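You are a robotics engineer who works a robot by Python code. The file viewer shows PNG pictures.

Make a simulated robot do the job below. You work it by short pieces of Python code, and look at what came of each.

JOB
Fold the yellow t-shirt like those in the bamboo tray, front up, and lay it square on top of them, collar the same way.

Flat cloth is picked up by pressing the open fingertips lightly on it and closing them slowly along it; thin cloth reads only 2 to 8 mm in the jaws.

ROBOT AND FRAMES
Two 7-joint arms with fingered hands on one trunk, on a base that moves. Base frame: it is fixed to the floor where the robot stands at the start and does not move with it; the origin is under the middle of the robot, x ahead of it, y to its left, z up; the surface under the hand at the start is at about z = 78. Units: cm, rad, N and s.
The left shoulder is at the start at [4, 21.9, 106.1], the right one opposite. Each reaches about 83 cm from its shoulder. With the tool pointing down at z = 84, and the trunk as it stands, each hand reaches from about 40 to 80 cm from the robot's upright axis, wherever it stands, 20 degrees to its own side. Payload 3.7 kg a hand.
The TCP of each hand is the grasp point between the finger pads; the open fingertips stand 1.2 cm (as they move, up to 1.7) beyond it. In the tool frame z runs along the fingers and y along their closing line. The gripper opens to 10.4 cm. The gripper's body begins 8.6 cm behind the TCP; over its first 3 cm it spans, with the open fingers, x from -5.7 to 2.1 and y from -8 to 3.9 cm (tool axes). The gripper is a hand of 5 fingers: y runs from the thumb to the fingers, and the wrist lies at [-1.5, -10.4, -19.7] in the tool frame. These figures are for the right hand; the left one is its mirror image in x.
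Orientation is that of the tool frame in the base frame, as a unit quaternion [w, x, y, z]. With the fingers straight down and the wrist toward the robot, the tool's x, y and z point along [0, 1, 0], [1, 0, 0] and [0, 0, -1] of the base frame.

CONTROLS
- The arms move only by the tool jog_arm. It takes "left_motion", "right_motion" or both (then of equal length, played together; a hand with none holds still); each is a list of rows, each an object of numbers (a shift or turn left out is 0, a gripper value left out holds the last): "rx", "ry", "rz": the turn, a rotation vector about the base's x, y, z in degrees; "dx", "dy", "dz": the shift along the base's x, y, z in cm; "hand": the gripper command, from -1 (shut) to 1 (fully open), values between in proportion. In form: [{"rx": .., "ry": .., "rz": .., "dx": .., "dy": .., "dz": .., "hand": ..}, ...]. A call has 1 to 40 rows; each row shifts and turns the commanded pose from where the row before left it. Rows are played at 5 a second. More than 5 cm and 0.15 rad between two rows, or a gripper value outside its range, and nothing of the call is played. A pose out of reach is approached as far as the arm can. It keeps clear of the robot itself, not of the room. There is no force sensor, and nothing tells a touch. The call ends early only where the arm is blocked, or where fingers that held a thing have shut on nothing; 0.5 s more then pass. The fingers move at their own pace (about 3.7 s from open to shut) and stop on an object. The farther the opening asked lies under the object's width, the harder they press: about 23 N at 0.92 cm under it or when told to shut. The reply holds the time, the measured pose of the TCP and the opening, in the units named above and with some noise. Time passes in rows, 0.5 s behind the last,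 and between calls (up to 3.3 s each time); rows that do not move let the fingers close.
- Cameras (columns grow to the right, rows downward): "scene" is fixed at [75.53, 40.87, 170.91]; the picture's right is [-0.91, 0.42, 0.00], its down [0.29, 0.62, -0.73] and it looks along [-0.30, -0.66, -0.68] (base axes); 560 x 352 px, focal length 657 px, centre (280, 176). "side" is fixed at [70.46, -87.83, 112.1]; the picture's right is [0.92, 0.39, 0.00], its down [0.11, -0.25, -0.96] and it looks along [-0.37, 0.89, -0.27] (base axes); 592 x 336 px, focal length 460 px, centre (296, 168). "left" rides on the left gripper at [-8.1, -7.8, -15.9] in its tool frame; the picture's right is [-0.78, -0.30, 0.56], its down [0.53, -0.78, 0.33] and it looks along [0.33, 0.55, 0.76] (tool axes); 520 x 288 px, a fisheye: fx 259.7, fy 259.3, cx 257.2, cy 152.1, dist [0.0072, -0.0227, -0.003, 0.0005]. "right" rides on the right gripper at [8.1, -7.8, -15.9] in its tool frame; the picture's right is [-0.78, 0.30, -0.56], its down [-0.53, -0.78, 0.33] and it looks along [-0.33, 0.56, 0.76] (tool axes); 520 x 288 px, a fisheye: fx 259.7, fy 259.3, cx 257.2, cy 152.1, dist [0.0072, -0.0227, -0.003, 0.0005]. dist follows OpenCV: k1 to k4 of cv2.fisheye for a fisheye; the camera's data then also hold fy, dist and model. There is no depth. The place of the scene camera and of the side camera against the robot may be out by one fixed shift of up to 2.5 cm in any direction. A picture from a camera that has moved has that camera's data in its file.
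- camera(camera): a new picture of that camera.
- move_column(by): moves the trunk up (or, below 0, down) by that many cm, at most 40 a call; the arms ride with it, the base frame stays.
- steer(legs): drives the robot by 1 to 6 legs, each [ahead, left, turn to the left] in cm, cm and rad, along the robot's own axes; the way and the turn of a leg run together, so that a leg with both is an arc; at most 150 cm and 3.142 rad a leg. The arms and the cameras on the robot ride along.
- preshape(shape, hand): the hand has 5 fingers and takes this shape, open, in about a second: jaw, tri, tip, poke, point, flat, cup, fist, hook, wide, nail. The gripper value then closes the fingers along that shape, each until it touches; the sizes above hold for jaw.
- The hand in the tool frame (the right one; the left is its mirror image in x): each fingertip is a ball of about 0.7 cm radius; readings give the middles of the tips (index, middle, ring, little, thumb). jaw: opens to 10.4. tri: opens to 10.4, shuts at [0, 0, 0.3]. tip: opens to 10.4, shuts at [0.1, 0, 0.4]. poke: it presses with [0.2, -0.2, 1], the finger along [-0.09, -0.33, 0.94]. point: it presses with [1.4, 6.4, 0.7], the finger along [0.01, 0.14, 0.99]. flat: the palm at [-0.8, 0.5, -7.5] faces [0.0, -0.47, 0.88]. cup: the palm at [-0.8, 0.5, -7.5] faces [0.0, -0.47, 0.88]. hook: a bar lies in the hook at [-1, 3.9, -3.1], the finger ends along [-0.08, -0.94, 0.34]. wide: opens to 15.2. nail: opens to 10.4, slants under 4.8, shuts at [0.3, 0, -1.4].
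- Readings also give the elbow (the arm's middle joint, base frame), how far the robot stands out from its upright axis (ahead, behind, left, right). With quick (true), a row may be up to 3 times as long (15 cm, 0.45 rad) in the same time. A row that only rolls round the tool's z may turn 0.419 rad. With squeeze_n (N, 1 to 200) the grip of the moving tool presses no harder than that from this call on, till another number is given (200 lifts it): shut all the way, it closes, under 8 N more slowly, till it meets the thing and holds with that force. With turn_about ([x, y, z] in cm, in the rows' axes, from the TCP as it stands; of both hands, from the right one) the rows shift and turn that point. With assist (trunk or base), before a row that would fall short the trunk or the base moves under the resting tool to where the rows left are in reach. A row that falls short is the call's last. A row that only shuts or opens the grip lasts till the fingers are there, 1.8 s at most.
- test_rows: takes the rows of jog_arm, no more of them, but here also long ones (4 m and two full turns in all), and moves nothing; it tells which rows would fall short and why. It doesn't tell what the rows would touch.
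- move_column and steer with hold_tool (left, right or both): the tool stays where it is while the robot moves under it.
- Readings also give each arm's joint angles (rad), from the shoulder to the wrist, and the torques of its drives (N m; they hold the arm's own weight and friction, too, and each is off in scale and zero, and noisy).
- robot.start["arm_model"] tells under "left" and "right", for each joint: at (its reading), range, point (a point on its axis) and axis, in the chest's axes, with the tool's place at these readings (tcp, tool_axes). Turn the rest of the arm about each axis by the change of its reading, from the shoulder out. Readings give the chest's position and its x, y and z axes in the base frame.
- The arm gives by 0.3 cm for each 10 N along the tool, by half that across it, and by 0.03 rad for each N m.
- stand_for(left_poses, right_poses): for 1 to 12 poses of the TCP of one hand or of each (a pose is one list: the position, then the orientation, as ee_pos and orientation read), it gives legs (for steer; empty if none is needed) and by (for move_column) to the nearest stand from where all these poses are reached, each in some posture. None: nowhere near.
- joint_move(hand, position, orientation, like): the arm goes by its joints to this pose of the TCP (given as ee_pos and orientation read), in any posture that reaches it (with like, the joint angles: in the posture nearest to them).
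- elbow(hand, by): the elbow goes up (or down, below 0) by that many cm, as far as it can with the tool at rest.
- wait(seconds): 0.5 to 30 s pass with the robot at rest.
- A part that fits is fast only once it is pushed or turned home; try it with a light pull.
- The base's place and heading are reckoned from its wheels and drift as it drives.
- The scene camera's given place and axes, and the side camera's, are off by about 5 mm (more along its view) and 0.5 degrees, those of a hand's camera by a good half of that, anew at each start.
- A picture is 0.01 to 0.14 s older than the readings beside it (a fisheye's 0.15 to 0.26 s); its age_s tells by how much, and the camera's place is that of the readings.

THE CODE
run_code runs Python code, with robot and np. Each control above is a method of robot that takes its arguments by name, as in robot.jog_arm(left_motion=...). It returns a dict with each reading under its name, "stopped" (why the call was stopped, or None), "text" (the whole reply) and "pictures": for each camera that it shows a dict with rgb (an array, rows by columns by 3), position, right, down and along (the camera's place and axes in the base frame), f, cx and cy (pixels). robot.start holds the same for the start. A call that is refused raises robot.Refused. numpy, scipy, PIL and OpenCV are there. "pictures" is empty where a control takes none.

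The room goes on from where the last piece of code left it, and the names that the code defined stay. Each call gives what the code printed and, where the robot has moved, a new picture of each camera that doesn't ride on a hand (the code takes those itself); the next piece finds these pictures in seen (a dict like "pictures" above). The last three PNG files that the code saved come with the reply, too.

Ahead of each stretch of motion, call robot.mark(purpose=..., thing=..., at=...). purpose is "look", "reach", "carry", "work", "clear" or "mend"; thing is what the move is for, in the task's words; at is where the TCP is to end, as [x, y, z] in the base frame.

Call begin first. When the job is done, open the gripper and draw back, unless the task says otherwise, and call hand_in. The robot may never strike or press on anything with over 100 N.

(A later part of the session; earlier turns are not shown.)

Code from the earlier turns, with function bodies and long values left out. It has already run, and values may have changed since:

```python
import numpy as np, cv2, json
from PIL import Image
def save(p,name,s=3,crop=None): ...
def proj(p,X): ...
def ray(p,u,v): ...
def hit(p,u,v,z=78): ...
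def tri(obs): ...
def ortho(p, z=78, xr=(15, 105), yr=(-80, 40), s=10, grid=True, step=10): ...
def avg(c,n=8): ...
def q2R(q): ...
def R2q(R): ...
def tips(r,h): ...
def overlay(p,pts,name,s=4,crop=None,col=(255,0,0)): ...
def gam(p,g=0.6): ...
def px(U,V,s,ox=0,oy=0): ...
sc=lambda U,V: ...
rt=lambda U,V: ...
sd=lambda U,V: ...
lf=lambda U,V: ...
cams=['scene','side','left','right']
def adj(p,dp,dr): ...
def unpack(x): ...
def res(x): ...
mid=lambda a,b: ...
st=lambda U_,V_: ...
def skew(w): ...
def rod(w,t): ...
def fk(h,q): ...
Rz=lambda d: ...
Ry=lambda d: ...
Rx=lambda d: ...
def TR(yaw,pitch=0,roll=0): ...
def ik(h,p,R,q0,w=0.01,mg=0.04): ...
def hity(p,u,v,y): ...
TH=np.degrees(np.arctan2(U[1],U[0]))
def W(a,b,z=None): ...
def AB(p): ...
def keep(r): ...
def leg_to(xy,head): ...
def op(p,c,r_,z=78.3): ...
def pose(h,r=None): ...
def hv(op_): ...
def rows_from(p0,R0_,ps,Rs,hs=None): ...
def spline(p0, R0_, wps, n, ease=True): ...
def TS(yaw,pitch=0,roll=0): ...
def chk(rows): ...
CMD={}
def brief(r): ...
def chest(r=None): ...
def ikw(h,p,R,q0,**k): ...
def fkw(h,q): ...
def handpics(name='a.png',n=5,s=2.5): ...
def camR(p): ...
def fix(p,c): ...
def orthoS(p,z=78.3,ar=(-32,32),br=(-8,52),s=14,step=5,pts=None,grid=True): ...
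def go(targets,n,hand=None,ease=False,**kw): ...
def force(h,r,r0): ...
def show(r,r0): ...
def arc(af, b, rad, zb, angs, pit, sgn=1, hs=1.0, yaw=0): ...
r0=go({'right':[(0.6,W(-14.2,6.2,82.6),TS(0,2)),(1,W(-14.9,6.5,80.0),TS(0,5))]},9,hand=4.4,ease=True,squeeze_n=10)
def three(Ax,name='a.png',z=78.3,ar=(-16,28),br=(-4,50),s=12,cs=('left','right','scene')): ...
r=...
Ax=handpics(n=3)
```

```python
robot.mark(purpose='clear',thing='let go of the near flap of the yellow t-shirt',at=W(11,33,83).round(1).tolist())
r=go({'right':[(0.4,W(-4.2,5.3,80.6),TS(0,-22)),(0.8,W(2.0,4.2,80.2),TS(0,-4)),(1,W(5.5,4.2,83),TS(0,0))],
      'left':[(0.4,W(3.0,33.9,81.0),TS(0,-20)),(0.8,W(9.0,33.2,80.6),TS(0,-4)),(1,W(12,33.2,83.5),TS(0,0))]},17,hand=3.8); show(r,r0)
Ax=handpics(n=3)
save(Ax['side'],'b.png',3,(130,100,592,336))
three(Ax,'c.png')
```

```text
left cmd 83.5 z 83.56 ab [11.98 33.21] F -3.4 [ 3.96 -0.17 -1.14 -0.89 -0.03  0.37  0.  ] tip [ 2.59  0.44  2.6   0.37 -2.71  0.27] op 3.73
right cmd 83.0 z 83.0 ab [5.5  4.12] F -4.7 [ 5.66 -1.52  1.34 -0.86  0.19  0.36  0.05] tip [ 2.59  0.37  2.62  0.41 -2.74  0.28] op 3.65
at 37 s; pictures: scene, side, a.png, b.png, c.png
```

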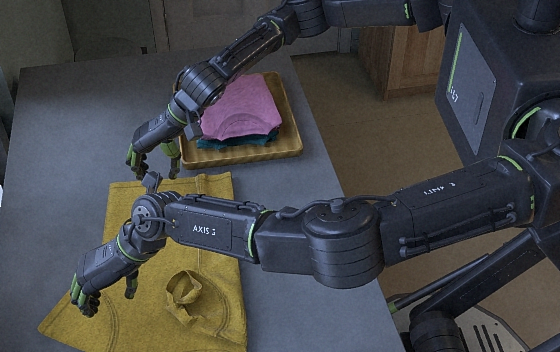

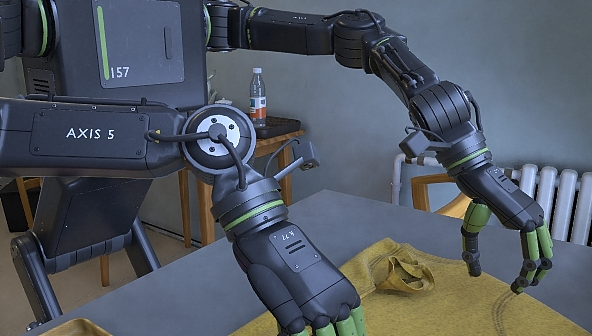

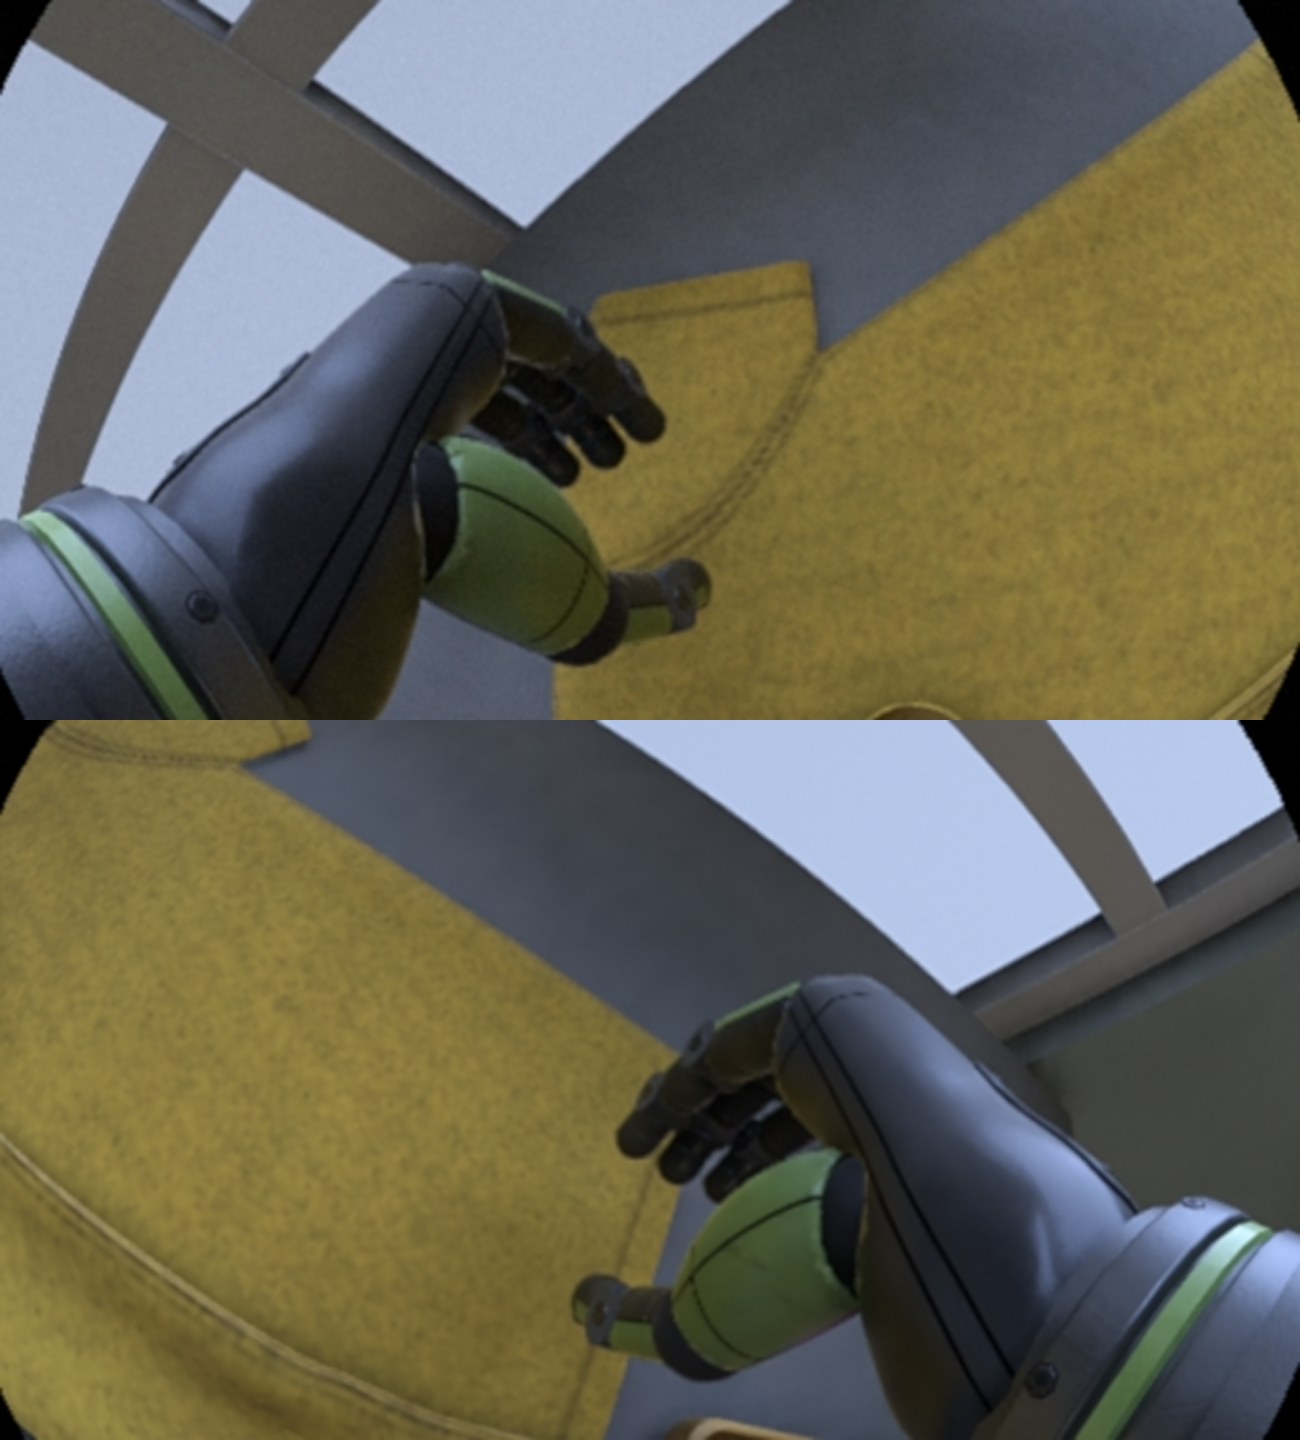

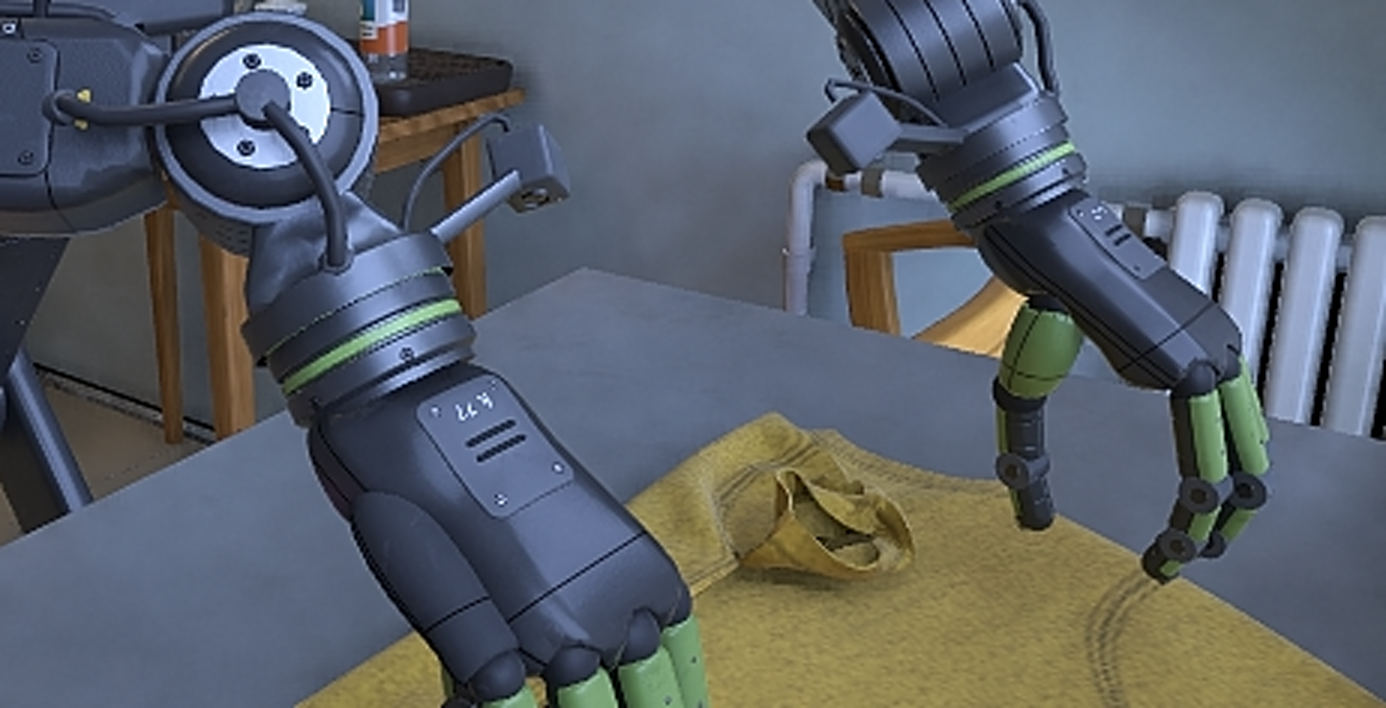

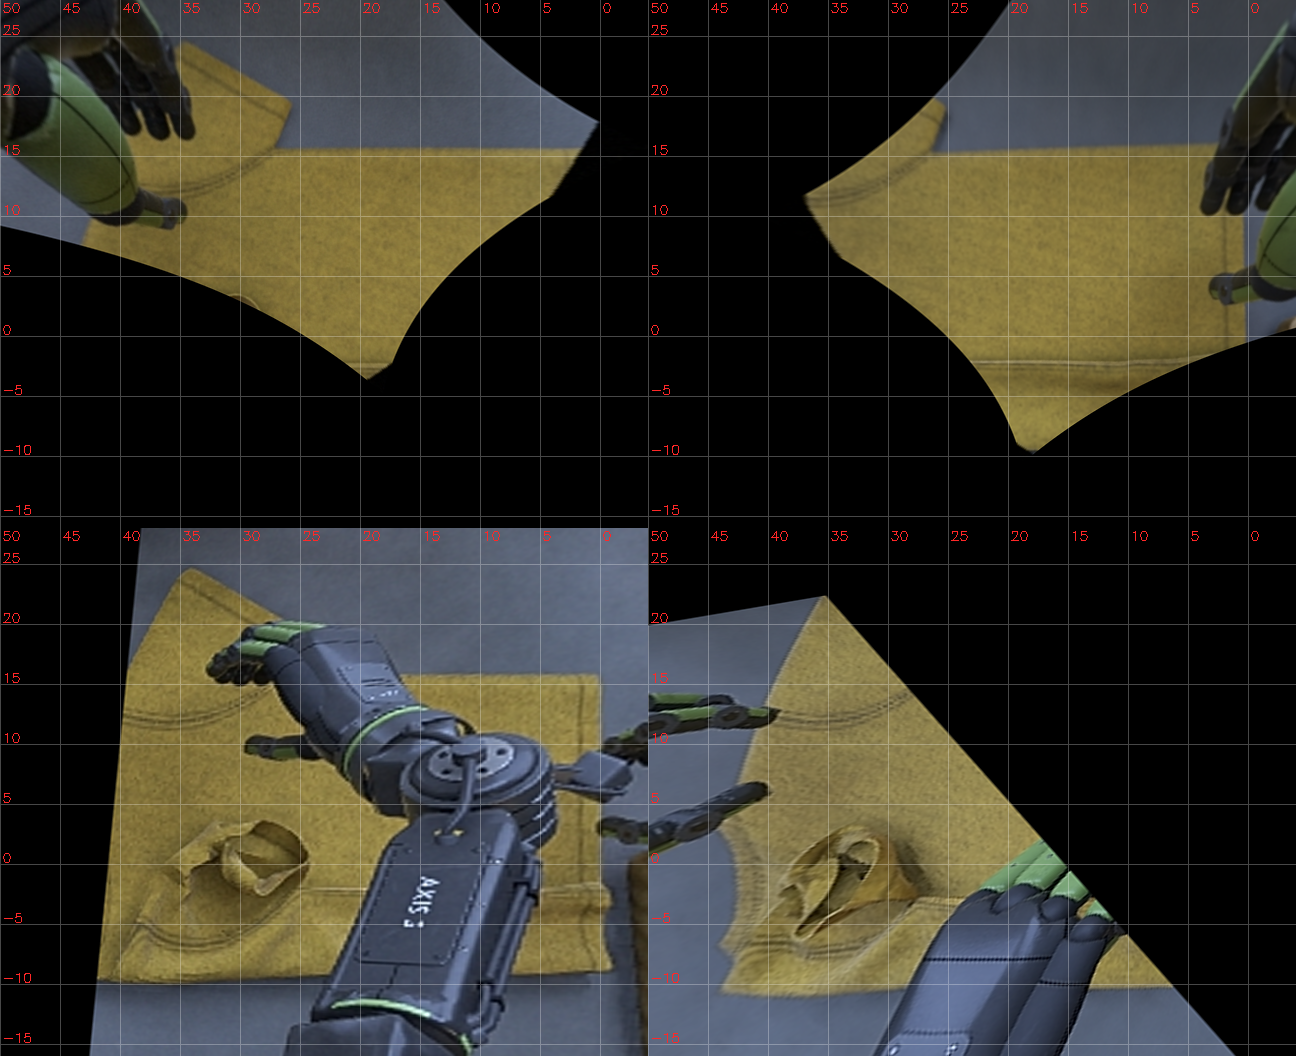

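```python
Ax={c:avg(c,10) for c in cams}
save(gam(Ax['scene'],0.8),'a.png',10,(145,250,260,352))
save(gam(Ax['side'],0.8),'b.png',11,(340,228,460,312))
```

```text
at 37 s; pictures: a.png, b.png
```

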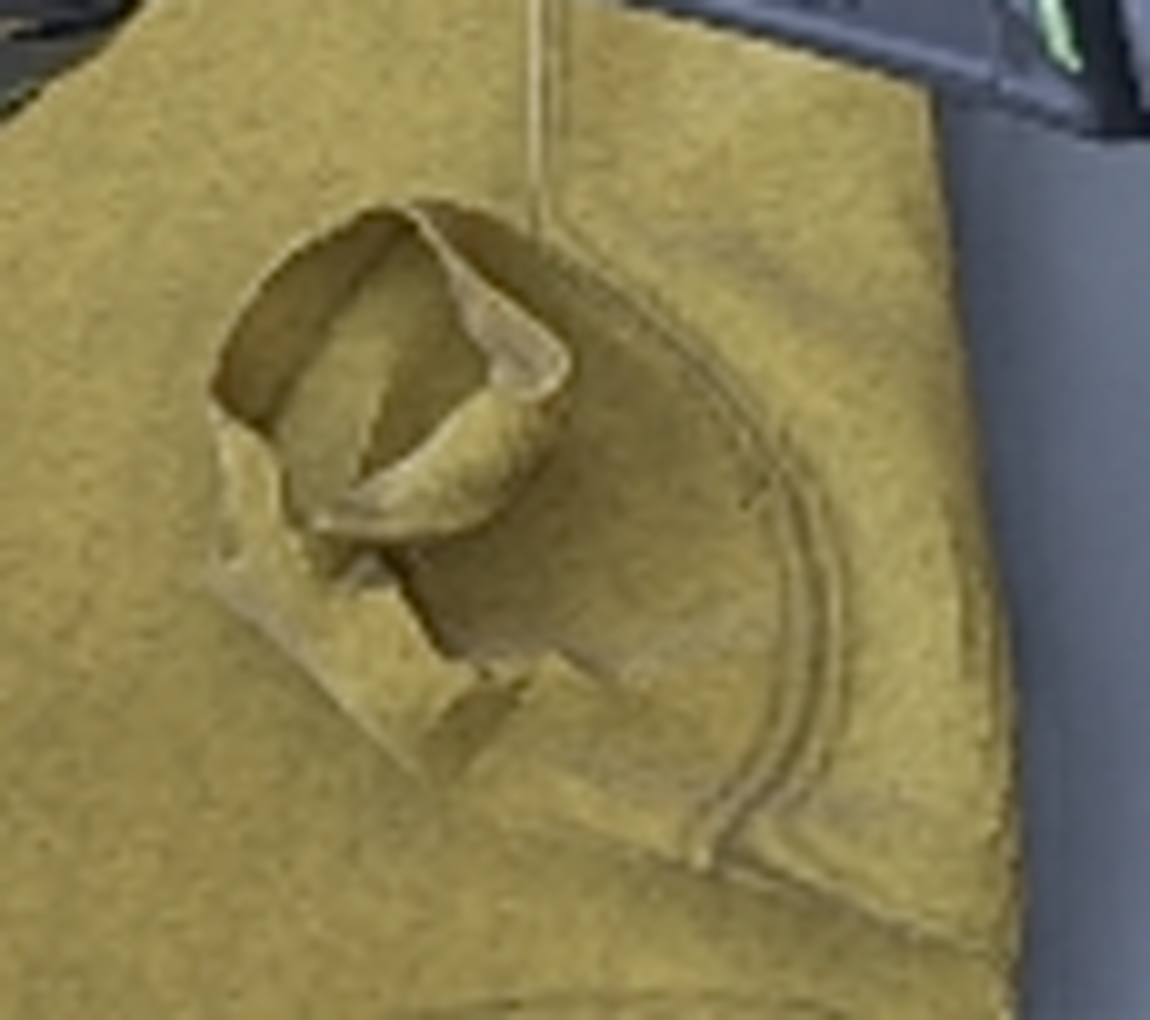

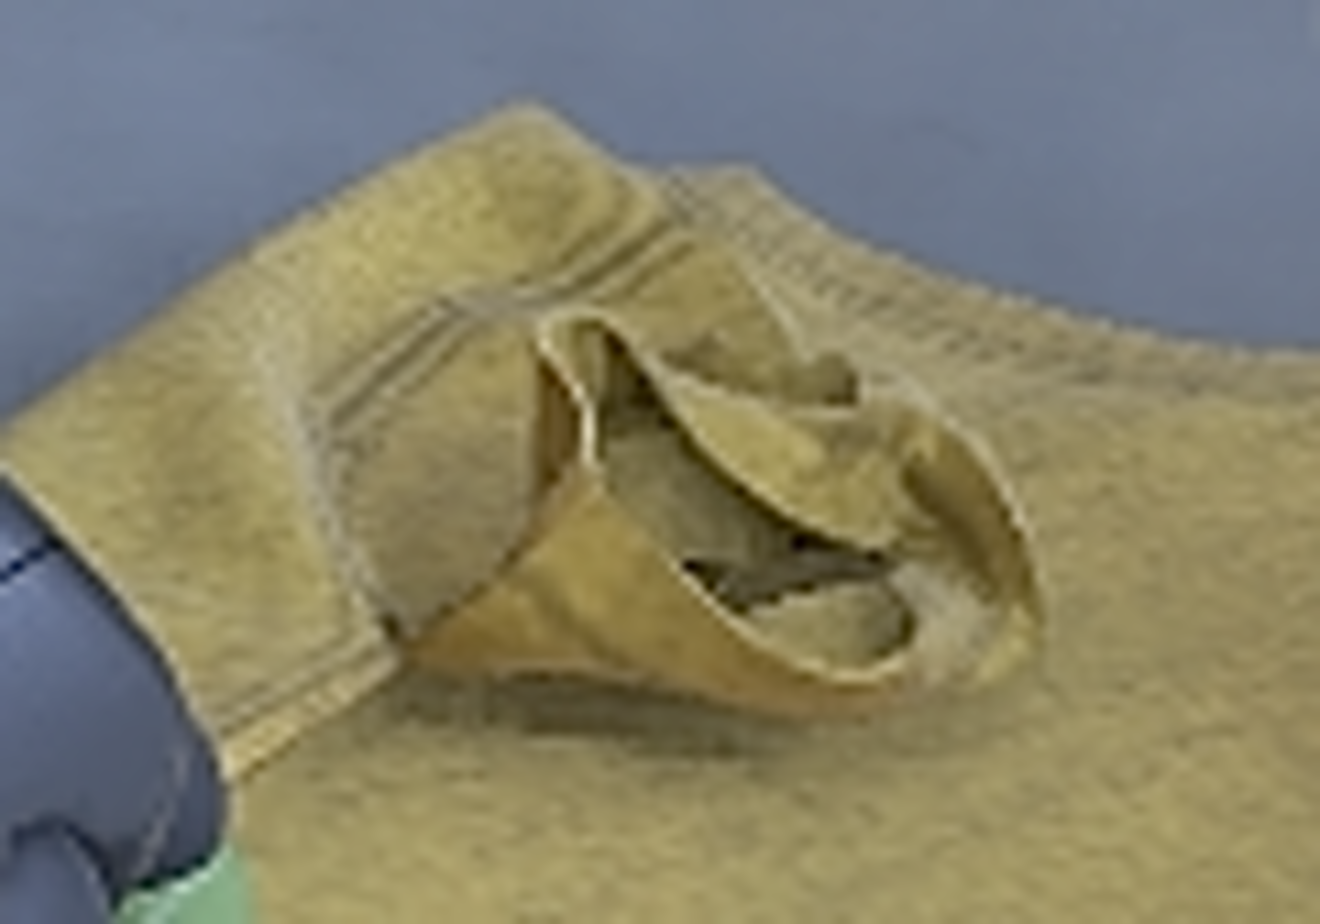

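```python
Sx,Dx=fix(Ax['scene'],'scene'),fix(Ax['side'],'side')
for n,(s_,d_) in dict(peak=((570,370),(560,320)),low=((400,207),(590,465)),far=((212,395),(860,680)),pit=((540,225),(392,645)),sh=((705,862),(680,215))).items():
    X,e=tri([(Sx,*px(*s_,10,145,250)),(Dx,*px(*d_,11,340,228))]); print(n,AB(X).round(1),X[2].round(1),e)
robot.mark(purpose='mend',thing='smooth the curled near sleeve of the yellow t-shirt',at=W(-5.8,33.3,79.5).round(1).tolist())
r0=go({'left':[(0.3,W(7,33.3,85.8),TS(-4,1)),(0.75,W(-4,33.4,85.8),TS(-10,4)),(1,W(-6,33.4,84),TS(-12,6))]},10,hand=1.3,ease=True,squeeze_n=10); show(r0,r0)
Ax=handpics(n=4)
Image.fromarray(orthoS(gam(fix(Ax['left'],'left'),0.8),z=79.2,ar=(-12,12),br=(20,46),s=36,pts=tips(r0,'left'))).save('b.png')
```

```text
peak [-2.8 31. ] 81.8 [array([-0.4,  0.2]), array([-0.4, -0.2])]
low [-0.1 27.4] 82.1 [array([ 0.5, -0.3]), array([0.7, 0.2])]
far [ 3.2 29. ] 79.6 [array([ 1.7, -0.8]), array([2.4, 0.7])]
pit [-2.1 26. ] 79.5 [array([-0.4,  0.2]), array([-0.5, -0.2])]
sh [-5.  39.2] 79.6 [array([ 1.5, -0.9]), array([1.7, 0.6])]
left cmd 84.0 z 83.99 ab [-6.08 33.35] F 0.0 [0. 0. 0. 0. 0. 0. 0.] tip [ 1.3   0.35  1.41  0.4  -1.54  0.29] op 1.36
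right cmd 83.0 z 82.97 ab [5.45 4.16] F 0.0 [0. 0. 0. 0. 0. 0. 0.] tip [ 2.59  0.37  2.62  0.41 -2.74  0.28] op 3.65
at 39 s; pictures: scene, side, a.png, b.png
```

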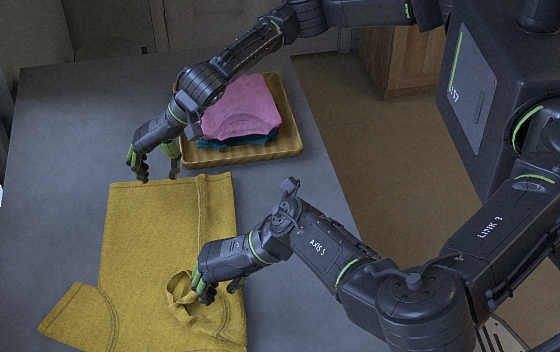

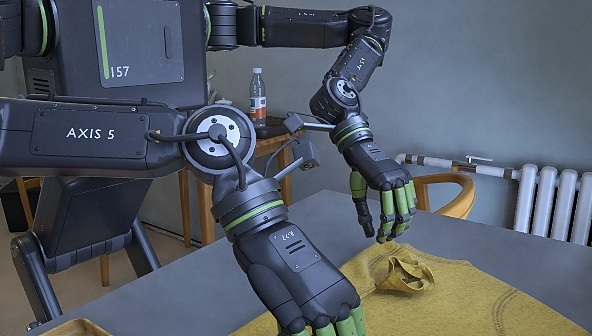

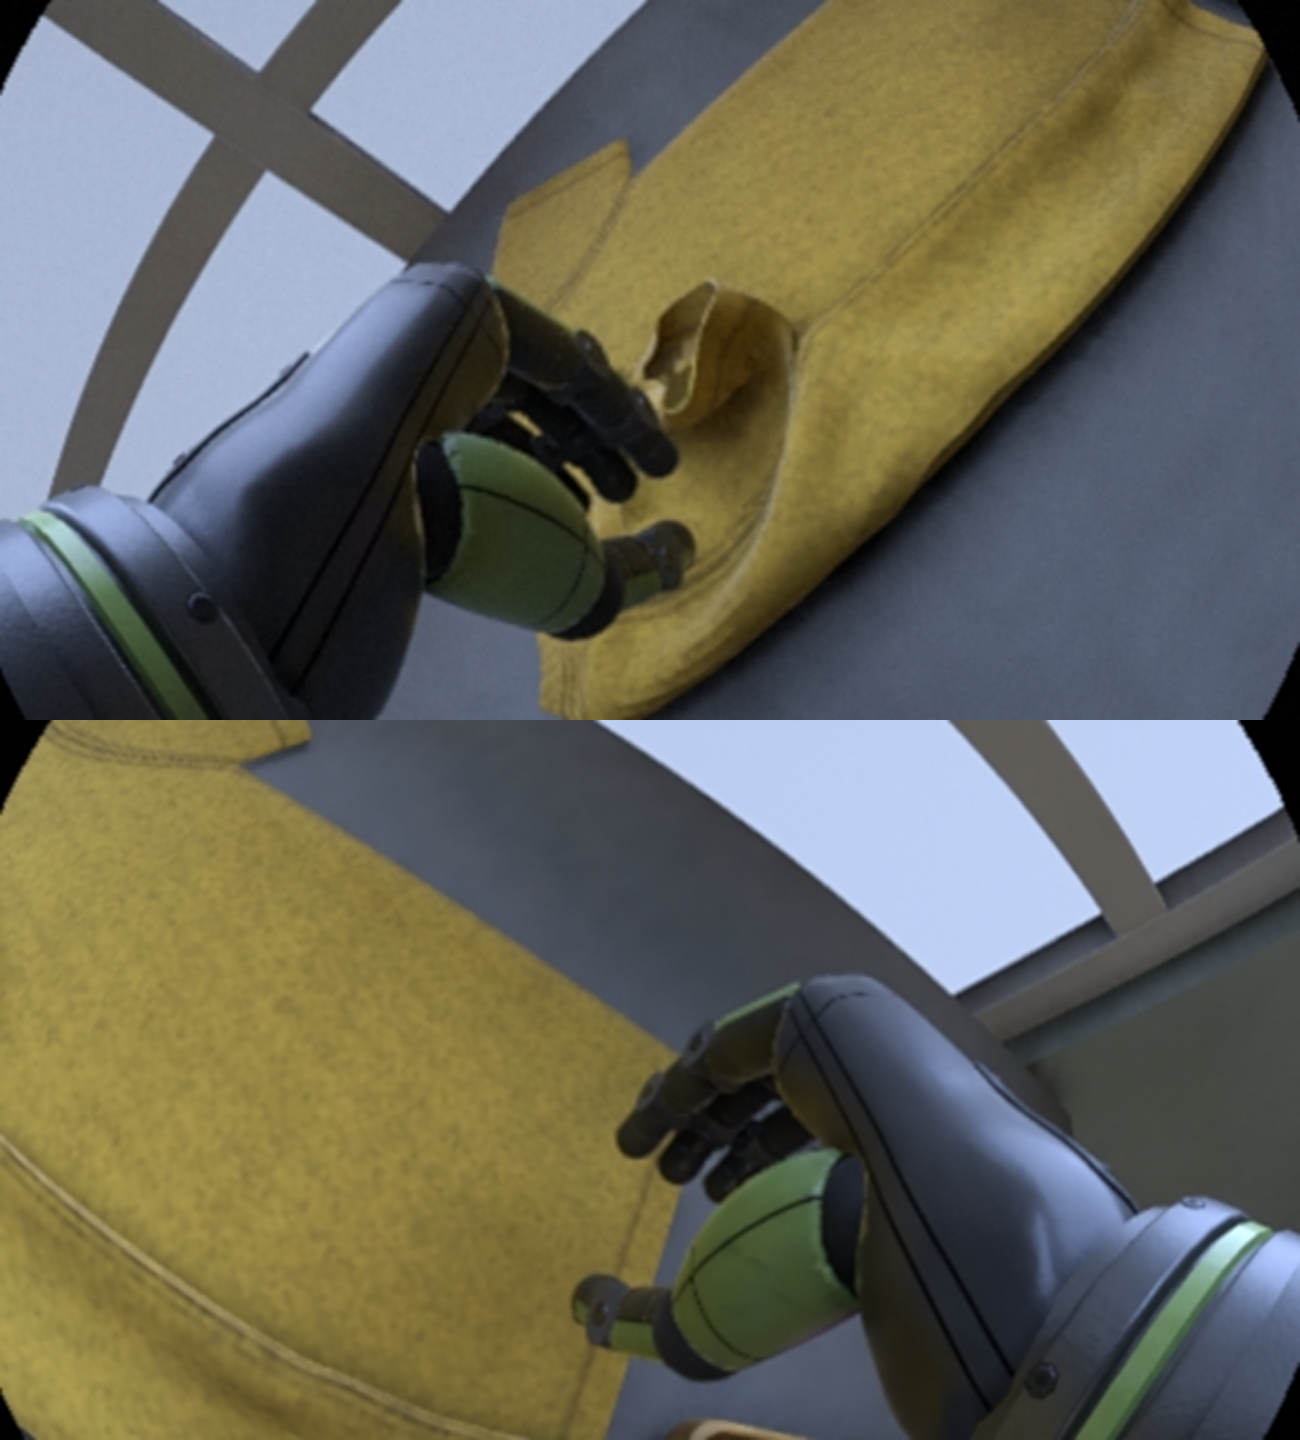

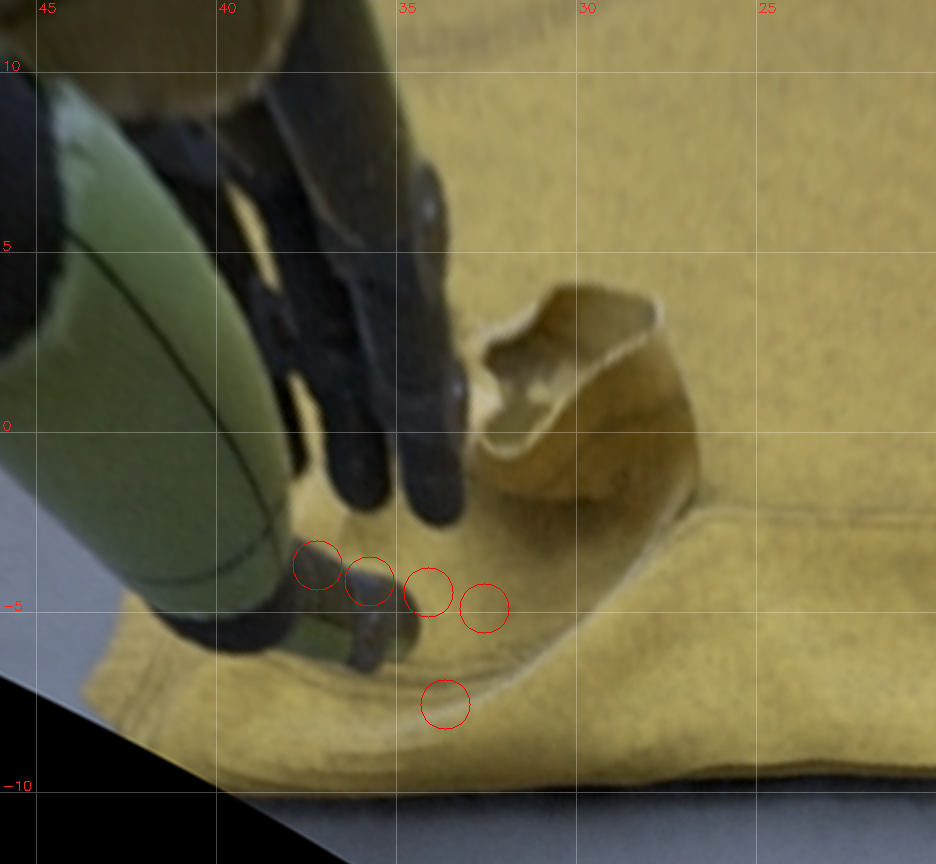

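```python
def tcp_for_thumb(Pth,R,op_): return Pth-R@np.array([0,-(op_/2+0.8),0.29-0.01*op_])
R_=TS(-10,7)
r0=go({'left':(tcp_for_thumb(W(-6.9,33.2,80.0),R_,1.36),R_)},4,ease=True); show(r0,r0)
for zt in [79.1,78.8,78.55]:
    r=go({'left':(tcp_for_thumb(W(-6.9,33.2,zt),R_,1.36),R_)},1); show(r,r0)
    if force('left',r,r0)[0]>2.5: break
print(zt,tips(r,'left').round(2))
```

```text
left cmd 80.45 z 80.45 ab [-5.55 33.  ] F 0.0 [0. 0. 0. 0. 0. 0. 0.] tip [ 1.3   0.35  1.41  0.4  -1.54  0.29] op 1.36
right cmd 83.0 z 82.97 ab [5.47 4.14] F 0.0 [0. 0. 0. 0. 0. 0. 0.] tip [ 2.59  0.37  2.62  0.41 -2.74  0.28] op 3.65
left cmd 79.55 z 79.66 ab [-5.58 32.92] F 1.7 [-1.01  0.48 -0.87 -0.27  0.07  0.08 -0.11] tip [ 1.3   0.35  1.41  0.4  -1.42  0.31] op 1.37
right cmd 83.0 z 82.97 ab [5.44 4.13] F -0.1 [ 0.03 -0.44  0.07 -0.22  0.    0.01  0.  ] tip [ 2.59  0.37  2.62  0.41 -2.74  0.28] op 3.65
left cmd 79.25 z 79.62 ab [-5.6  32.92] F 5.0 [-2.79 -0.31 -2.24 -0.49  0.34  0.17 -0.14] tip [ 1.3   0.35  1.41  0.4  -1.42  0.31] op 1.13
right cmd 83.0 z 83.0 ab [5.41 4.14] F -0.0 [-0.13 -0.5   0.16 -0.34  0.04  0.07 -0.05] tip [ 2.59  0.37  2.62  0.41 -2.74  0.28] op 3.65
78.8 [[ 60.   -24.32  79.43]
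 [ 60.89 -22.95  79.39]
 [ 61.63 -21.46  79.8 ]
 [ 62.46 -20.21  80.97]
 [ 57.89 -22.55  79.14]]
at 42 s; pictures: scene, side
```

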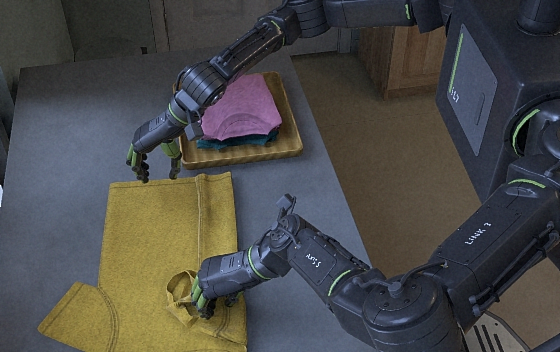

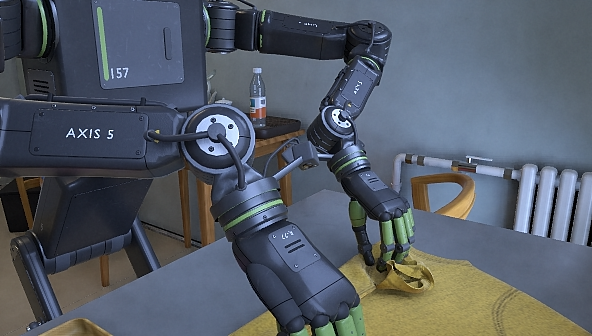

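```python
ops=np.linspace(1.8,10.4,20); Pth=W(-6.9,33.2,78.85)
ps=[];Rs=[]
for o in ops:
    d=o+1.55; R_=TS(-10,np.degrees(np.arcsin(0.38/d))); ps.append(tcp_for_thumb(Pth,R_,o)); Rs.append(R_)
rows=rows_from(*CMD['left'],ps,Rs,list(ops))
r=keep(robot.jog_arm(left_motion=rows)); CMD['left']=(ps[-1],Rs[-1]); show(r,r0); print([AB(t).round(1) for t in tips(r,'left')],tips(r,'left')[:,2].round(2))
Ax=handpics(n=4)
save(gam(Ax['scene'],0.8),'b.png',7,(125,230,280,352))
save(gam(Ax['side'],0.8),'c.png',7,(330,215,500,326))
```

```text
left cmd 79.23 z 79.38 ab [-1.06 32.17] F -0.9 [ 1.65  0.21 -0.34 -0.79  0.09  0.31 -0.1 ] tip [ 5.44  0.48  5.92  0.41 -5.71  0.06] op 9.34
right cmd 83.0 z 82.97 ab [5.45 4.12] F 0.0 [ 0.01  0.29  0.07  0.13  0.02 -0.02  0.01] tip [ 2.59  0.37  2.62  0.41 -2.74  0.28] op 3.65
[array([ 4.2, 30.6]), array([ 5. , 32.2]), array([ 5.3, 33.9]), array([ 5.2, 35.4]), array([-6.7, 33.1])] [79.08 79.16 79.61 81.49 79.13]
at 55 s; pictures: scene, side, a.png, b.png, c.png
```

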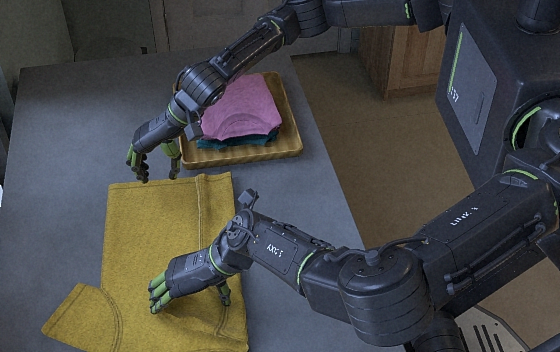

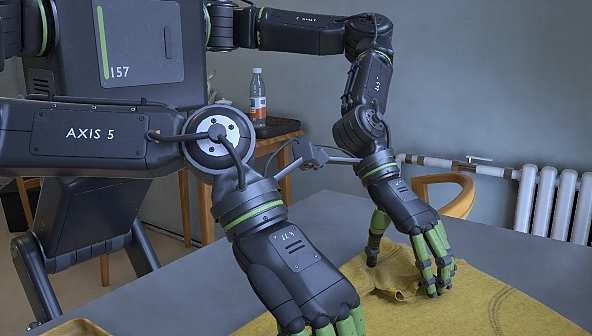

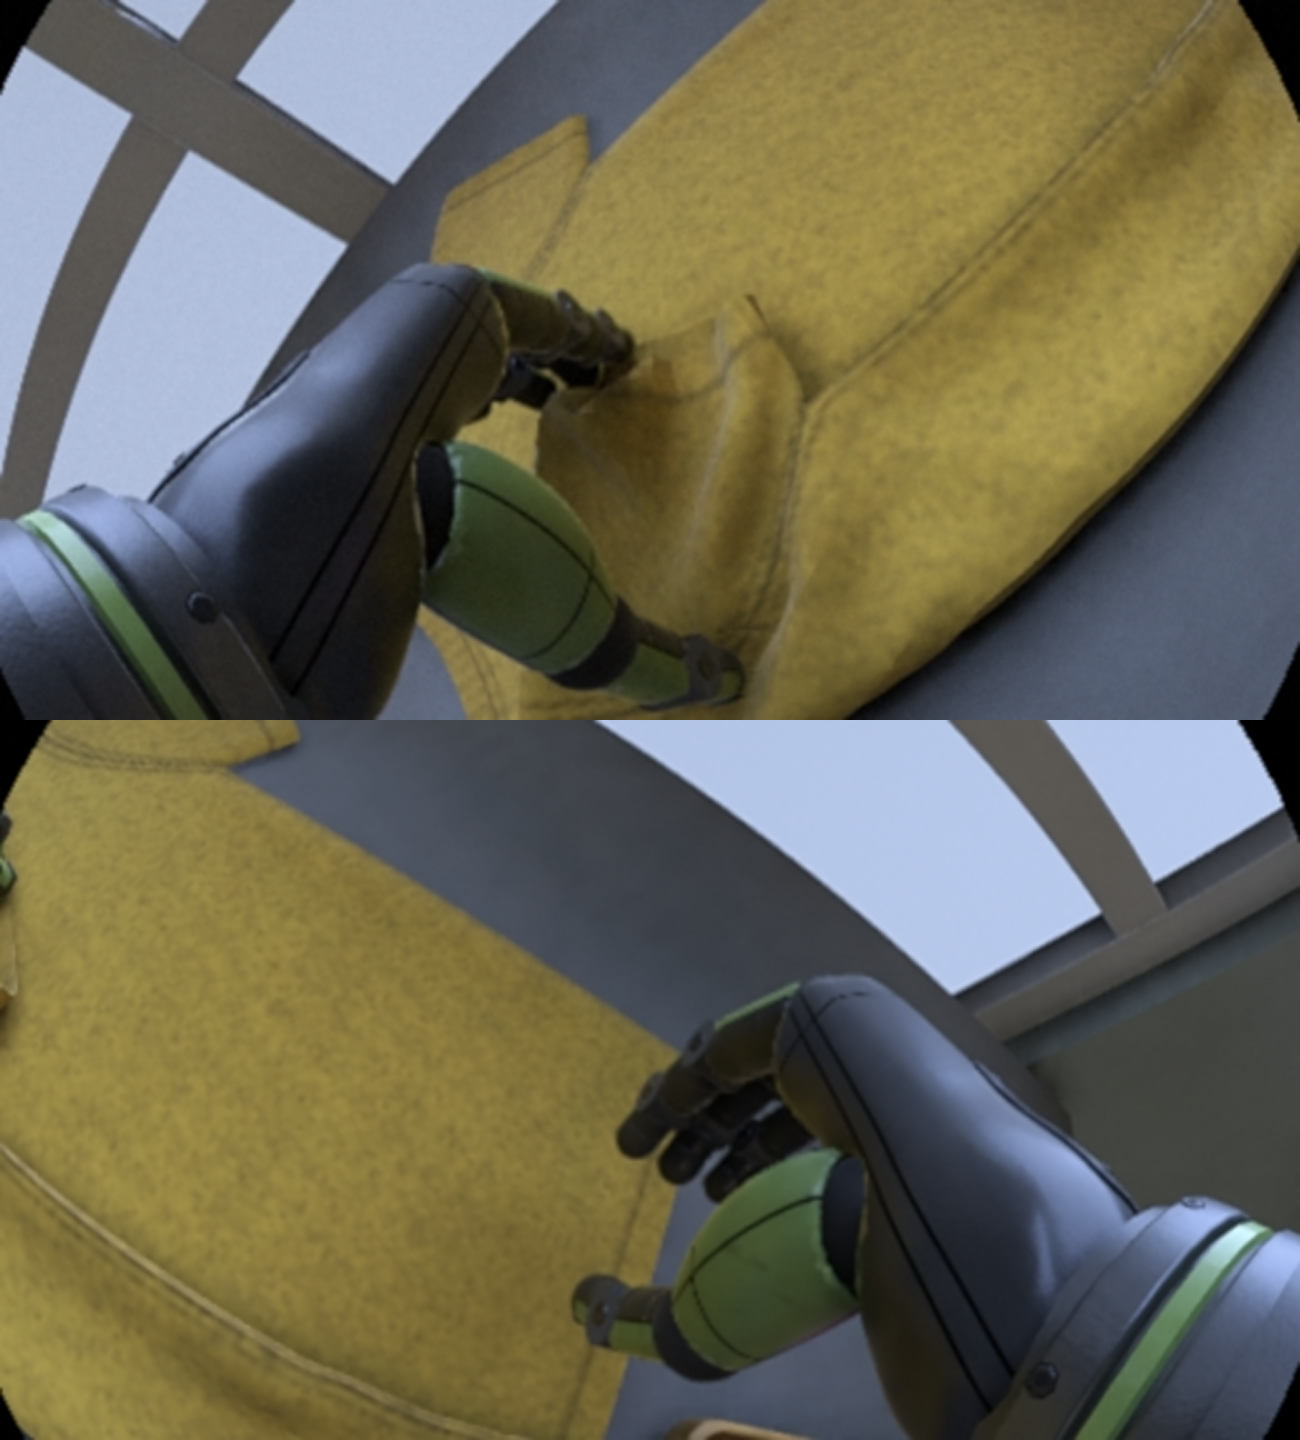

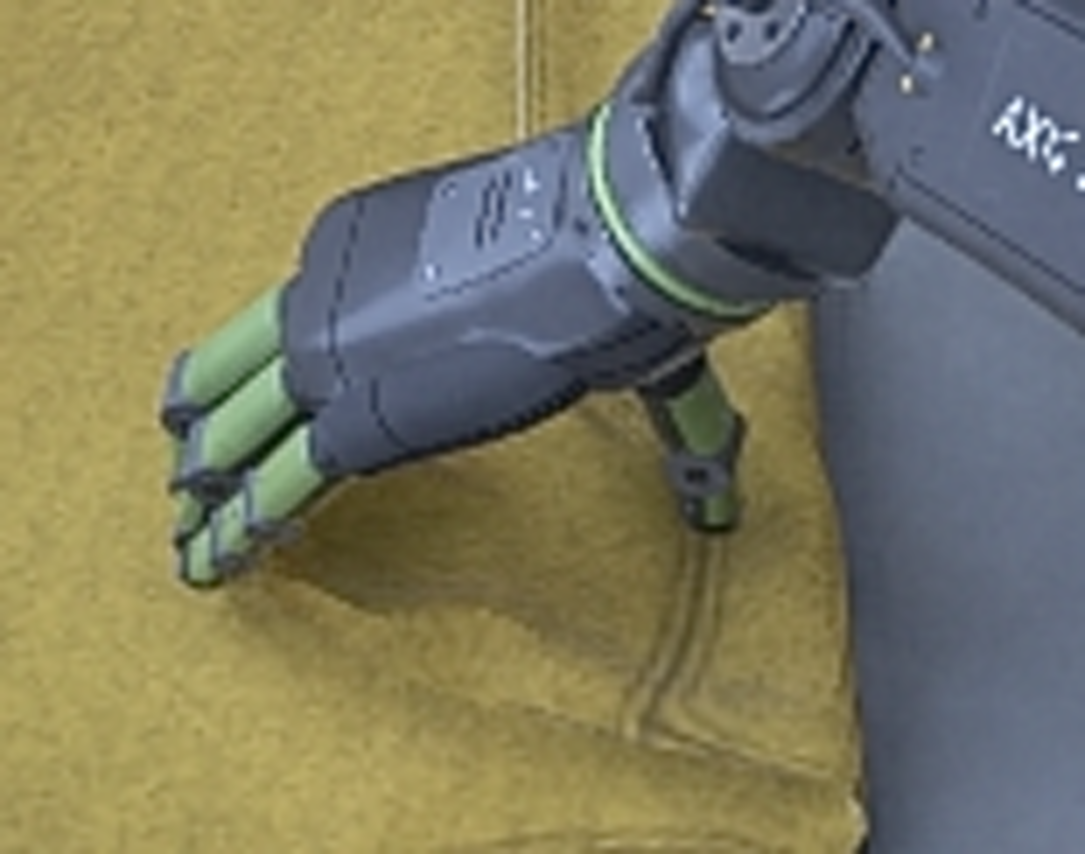

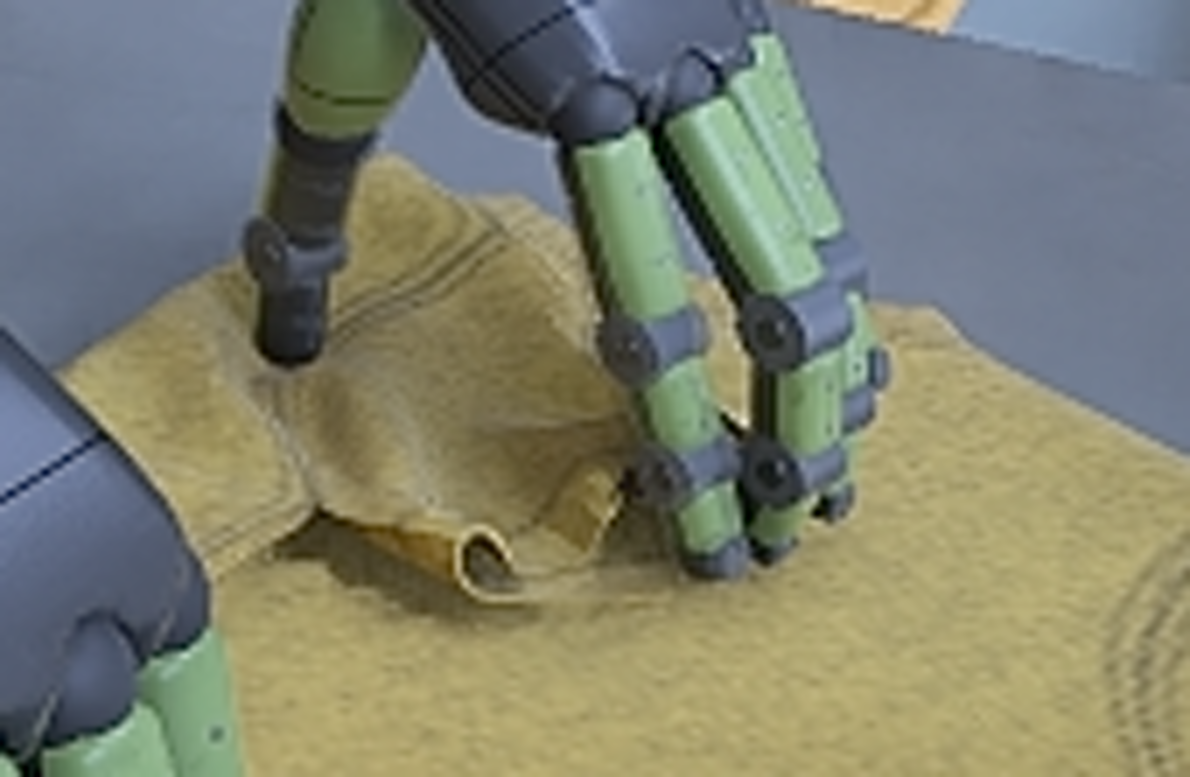

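```python
r=go({'left':[(0.15,W(-0.7,32.2,79.9),TS(-10,-1)),(0.6,W(3.2,32.2,80.1),TS(-10,-3)),(1,W(8,32.2,84),TS(-18,0))],
      'right':[(1,W(5.5,5.0,83),TS(0,0))]},10,hand={'left':[10.4]*7+[3.8]*3,'right':[4.4]*10},ease=True); show(r,r0)
robot.mark(purpose='reach',thing='far sleeve and hem corner of the yellow t-shirt',at=W(21,32,79.3).round(1).tolist())
print(AB(r['robot x, y, heading'][:2]))
lg=leg_to(W(-48,19),np.radians(TH)); print(lg)
r=keep(robot.steer(legs=[lg])); brief(r); print(AB(r['robot x, y, heading'][:2]),r['robot x, y, heading'])
for h in ['left','right']: CMD[h]=pose(h)
Ax=handpics(n=4)
three(Ax,'b.png')
save(gam(Ax['scene'],0.8),'c.png',7,(125,230,280,352))
```

```text
left cmd 84.0 z 84.1 ab [ 7.91 32.24] F -3.8 [ 3.42 -0.24 -0.31 -2.    0.5   0.64 -0.12] tip [ 2.66  0.41  2.56  0.4  -2.69  0.32] op 3.81
right cmd 83.0 z 82.99 ab [5.47 4.94] F 0.1 [ 0.09  0.31 -0.05 -0.03  0.01 -0.04  0.01] tip [ 2.92  0.43  2.96  0.38 -2.96  0.3 ] op 4.2
[-56.82215678  19.82462679]
[8.81871557464553, -0.8609052861092743, -0.008225459108990474]
left ab [16.89 30.79] z 84.07 open 3.84 tipz [83.66 83.67 83.99 85.29 83.75] q [1.578, 0.436, -1.983, 1.216, 1.288, -0.632, 0.707] tq [17.78, 0.1, 6.2, -0.97, -0.38, 0.59, 0.05]
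right ab [14.26  3.6 ] z 82.92 open 4.2 tipz [82.49 82.54 82.94 84.1  82.62] q [1.199, 0.559, -1.382, 1.408, 0.735, -1.101, 0.984] tq [16.14, 1.53, 7.91, 3.45, -0.72, 0.34, 0.09]
stopped None clock 62.1 chest [15.08, -22.8, 115.16]
[-47.46814882  18.87956857] [14.94, -22.99, -0.329]
at 62 s; pictures: scene, side, a.png, b.png, c.png
```

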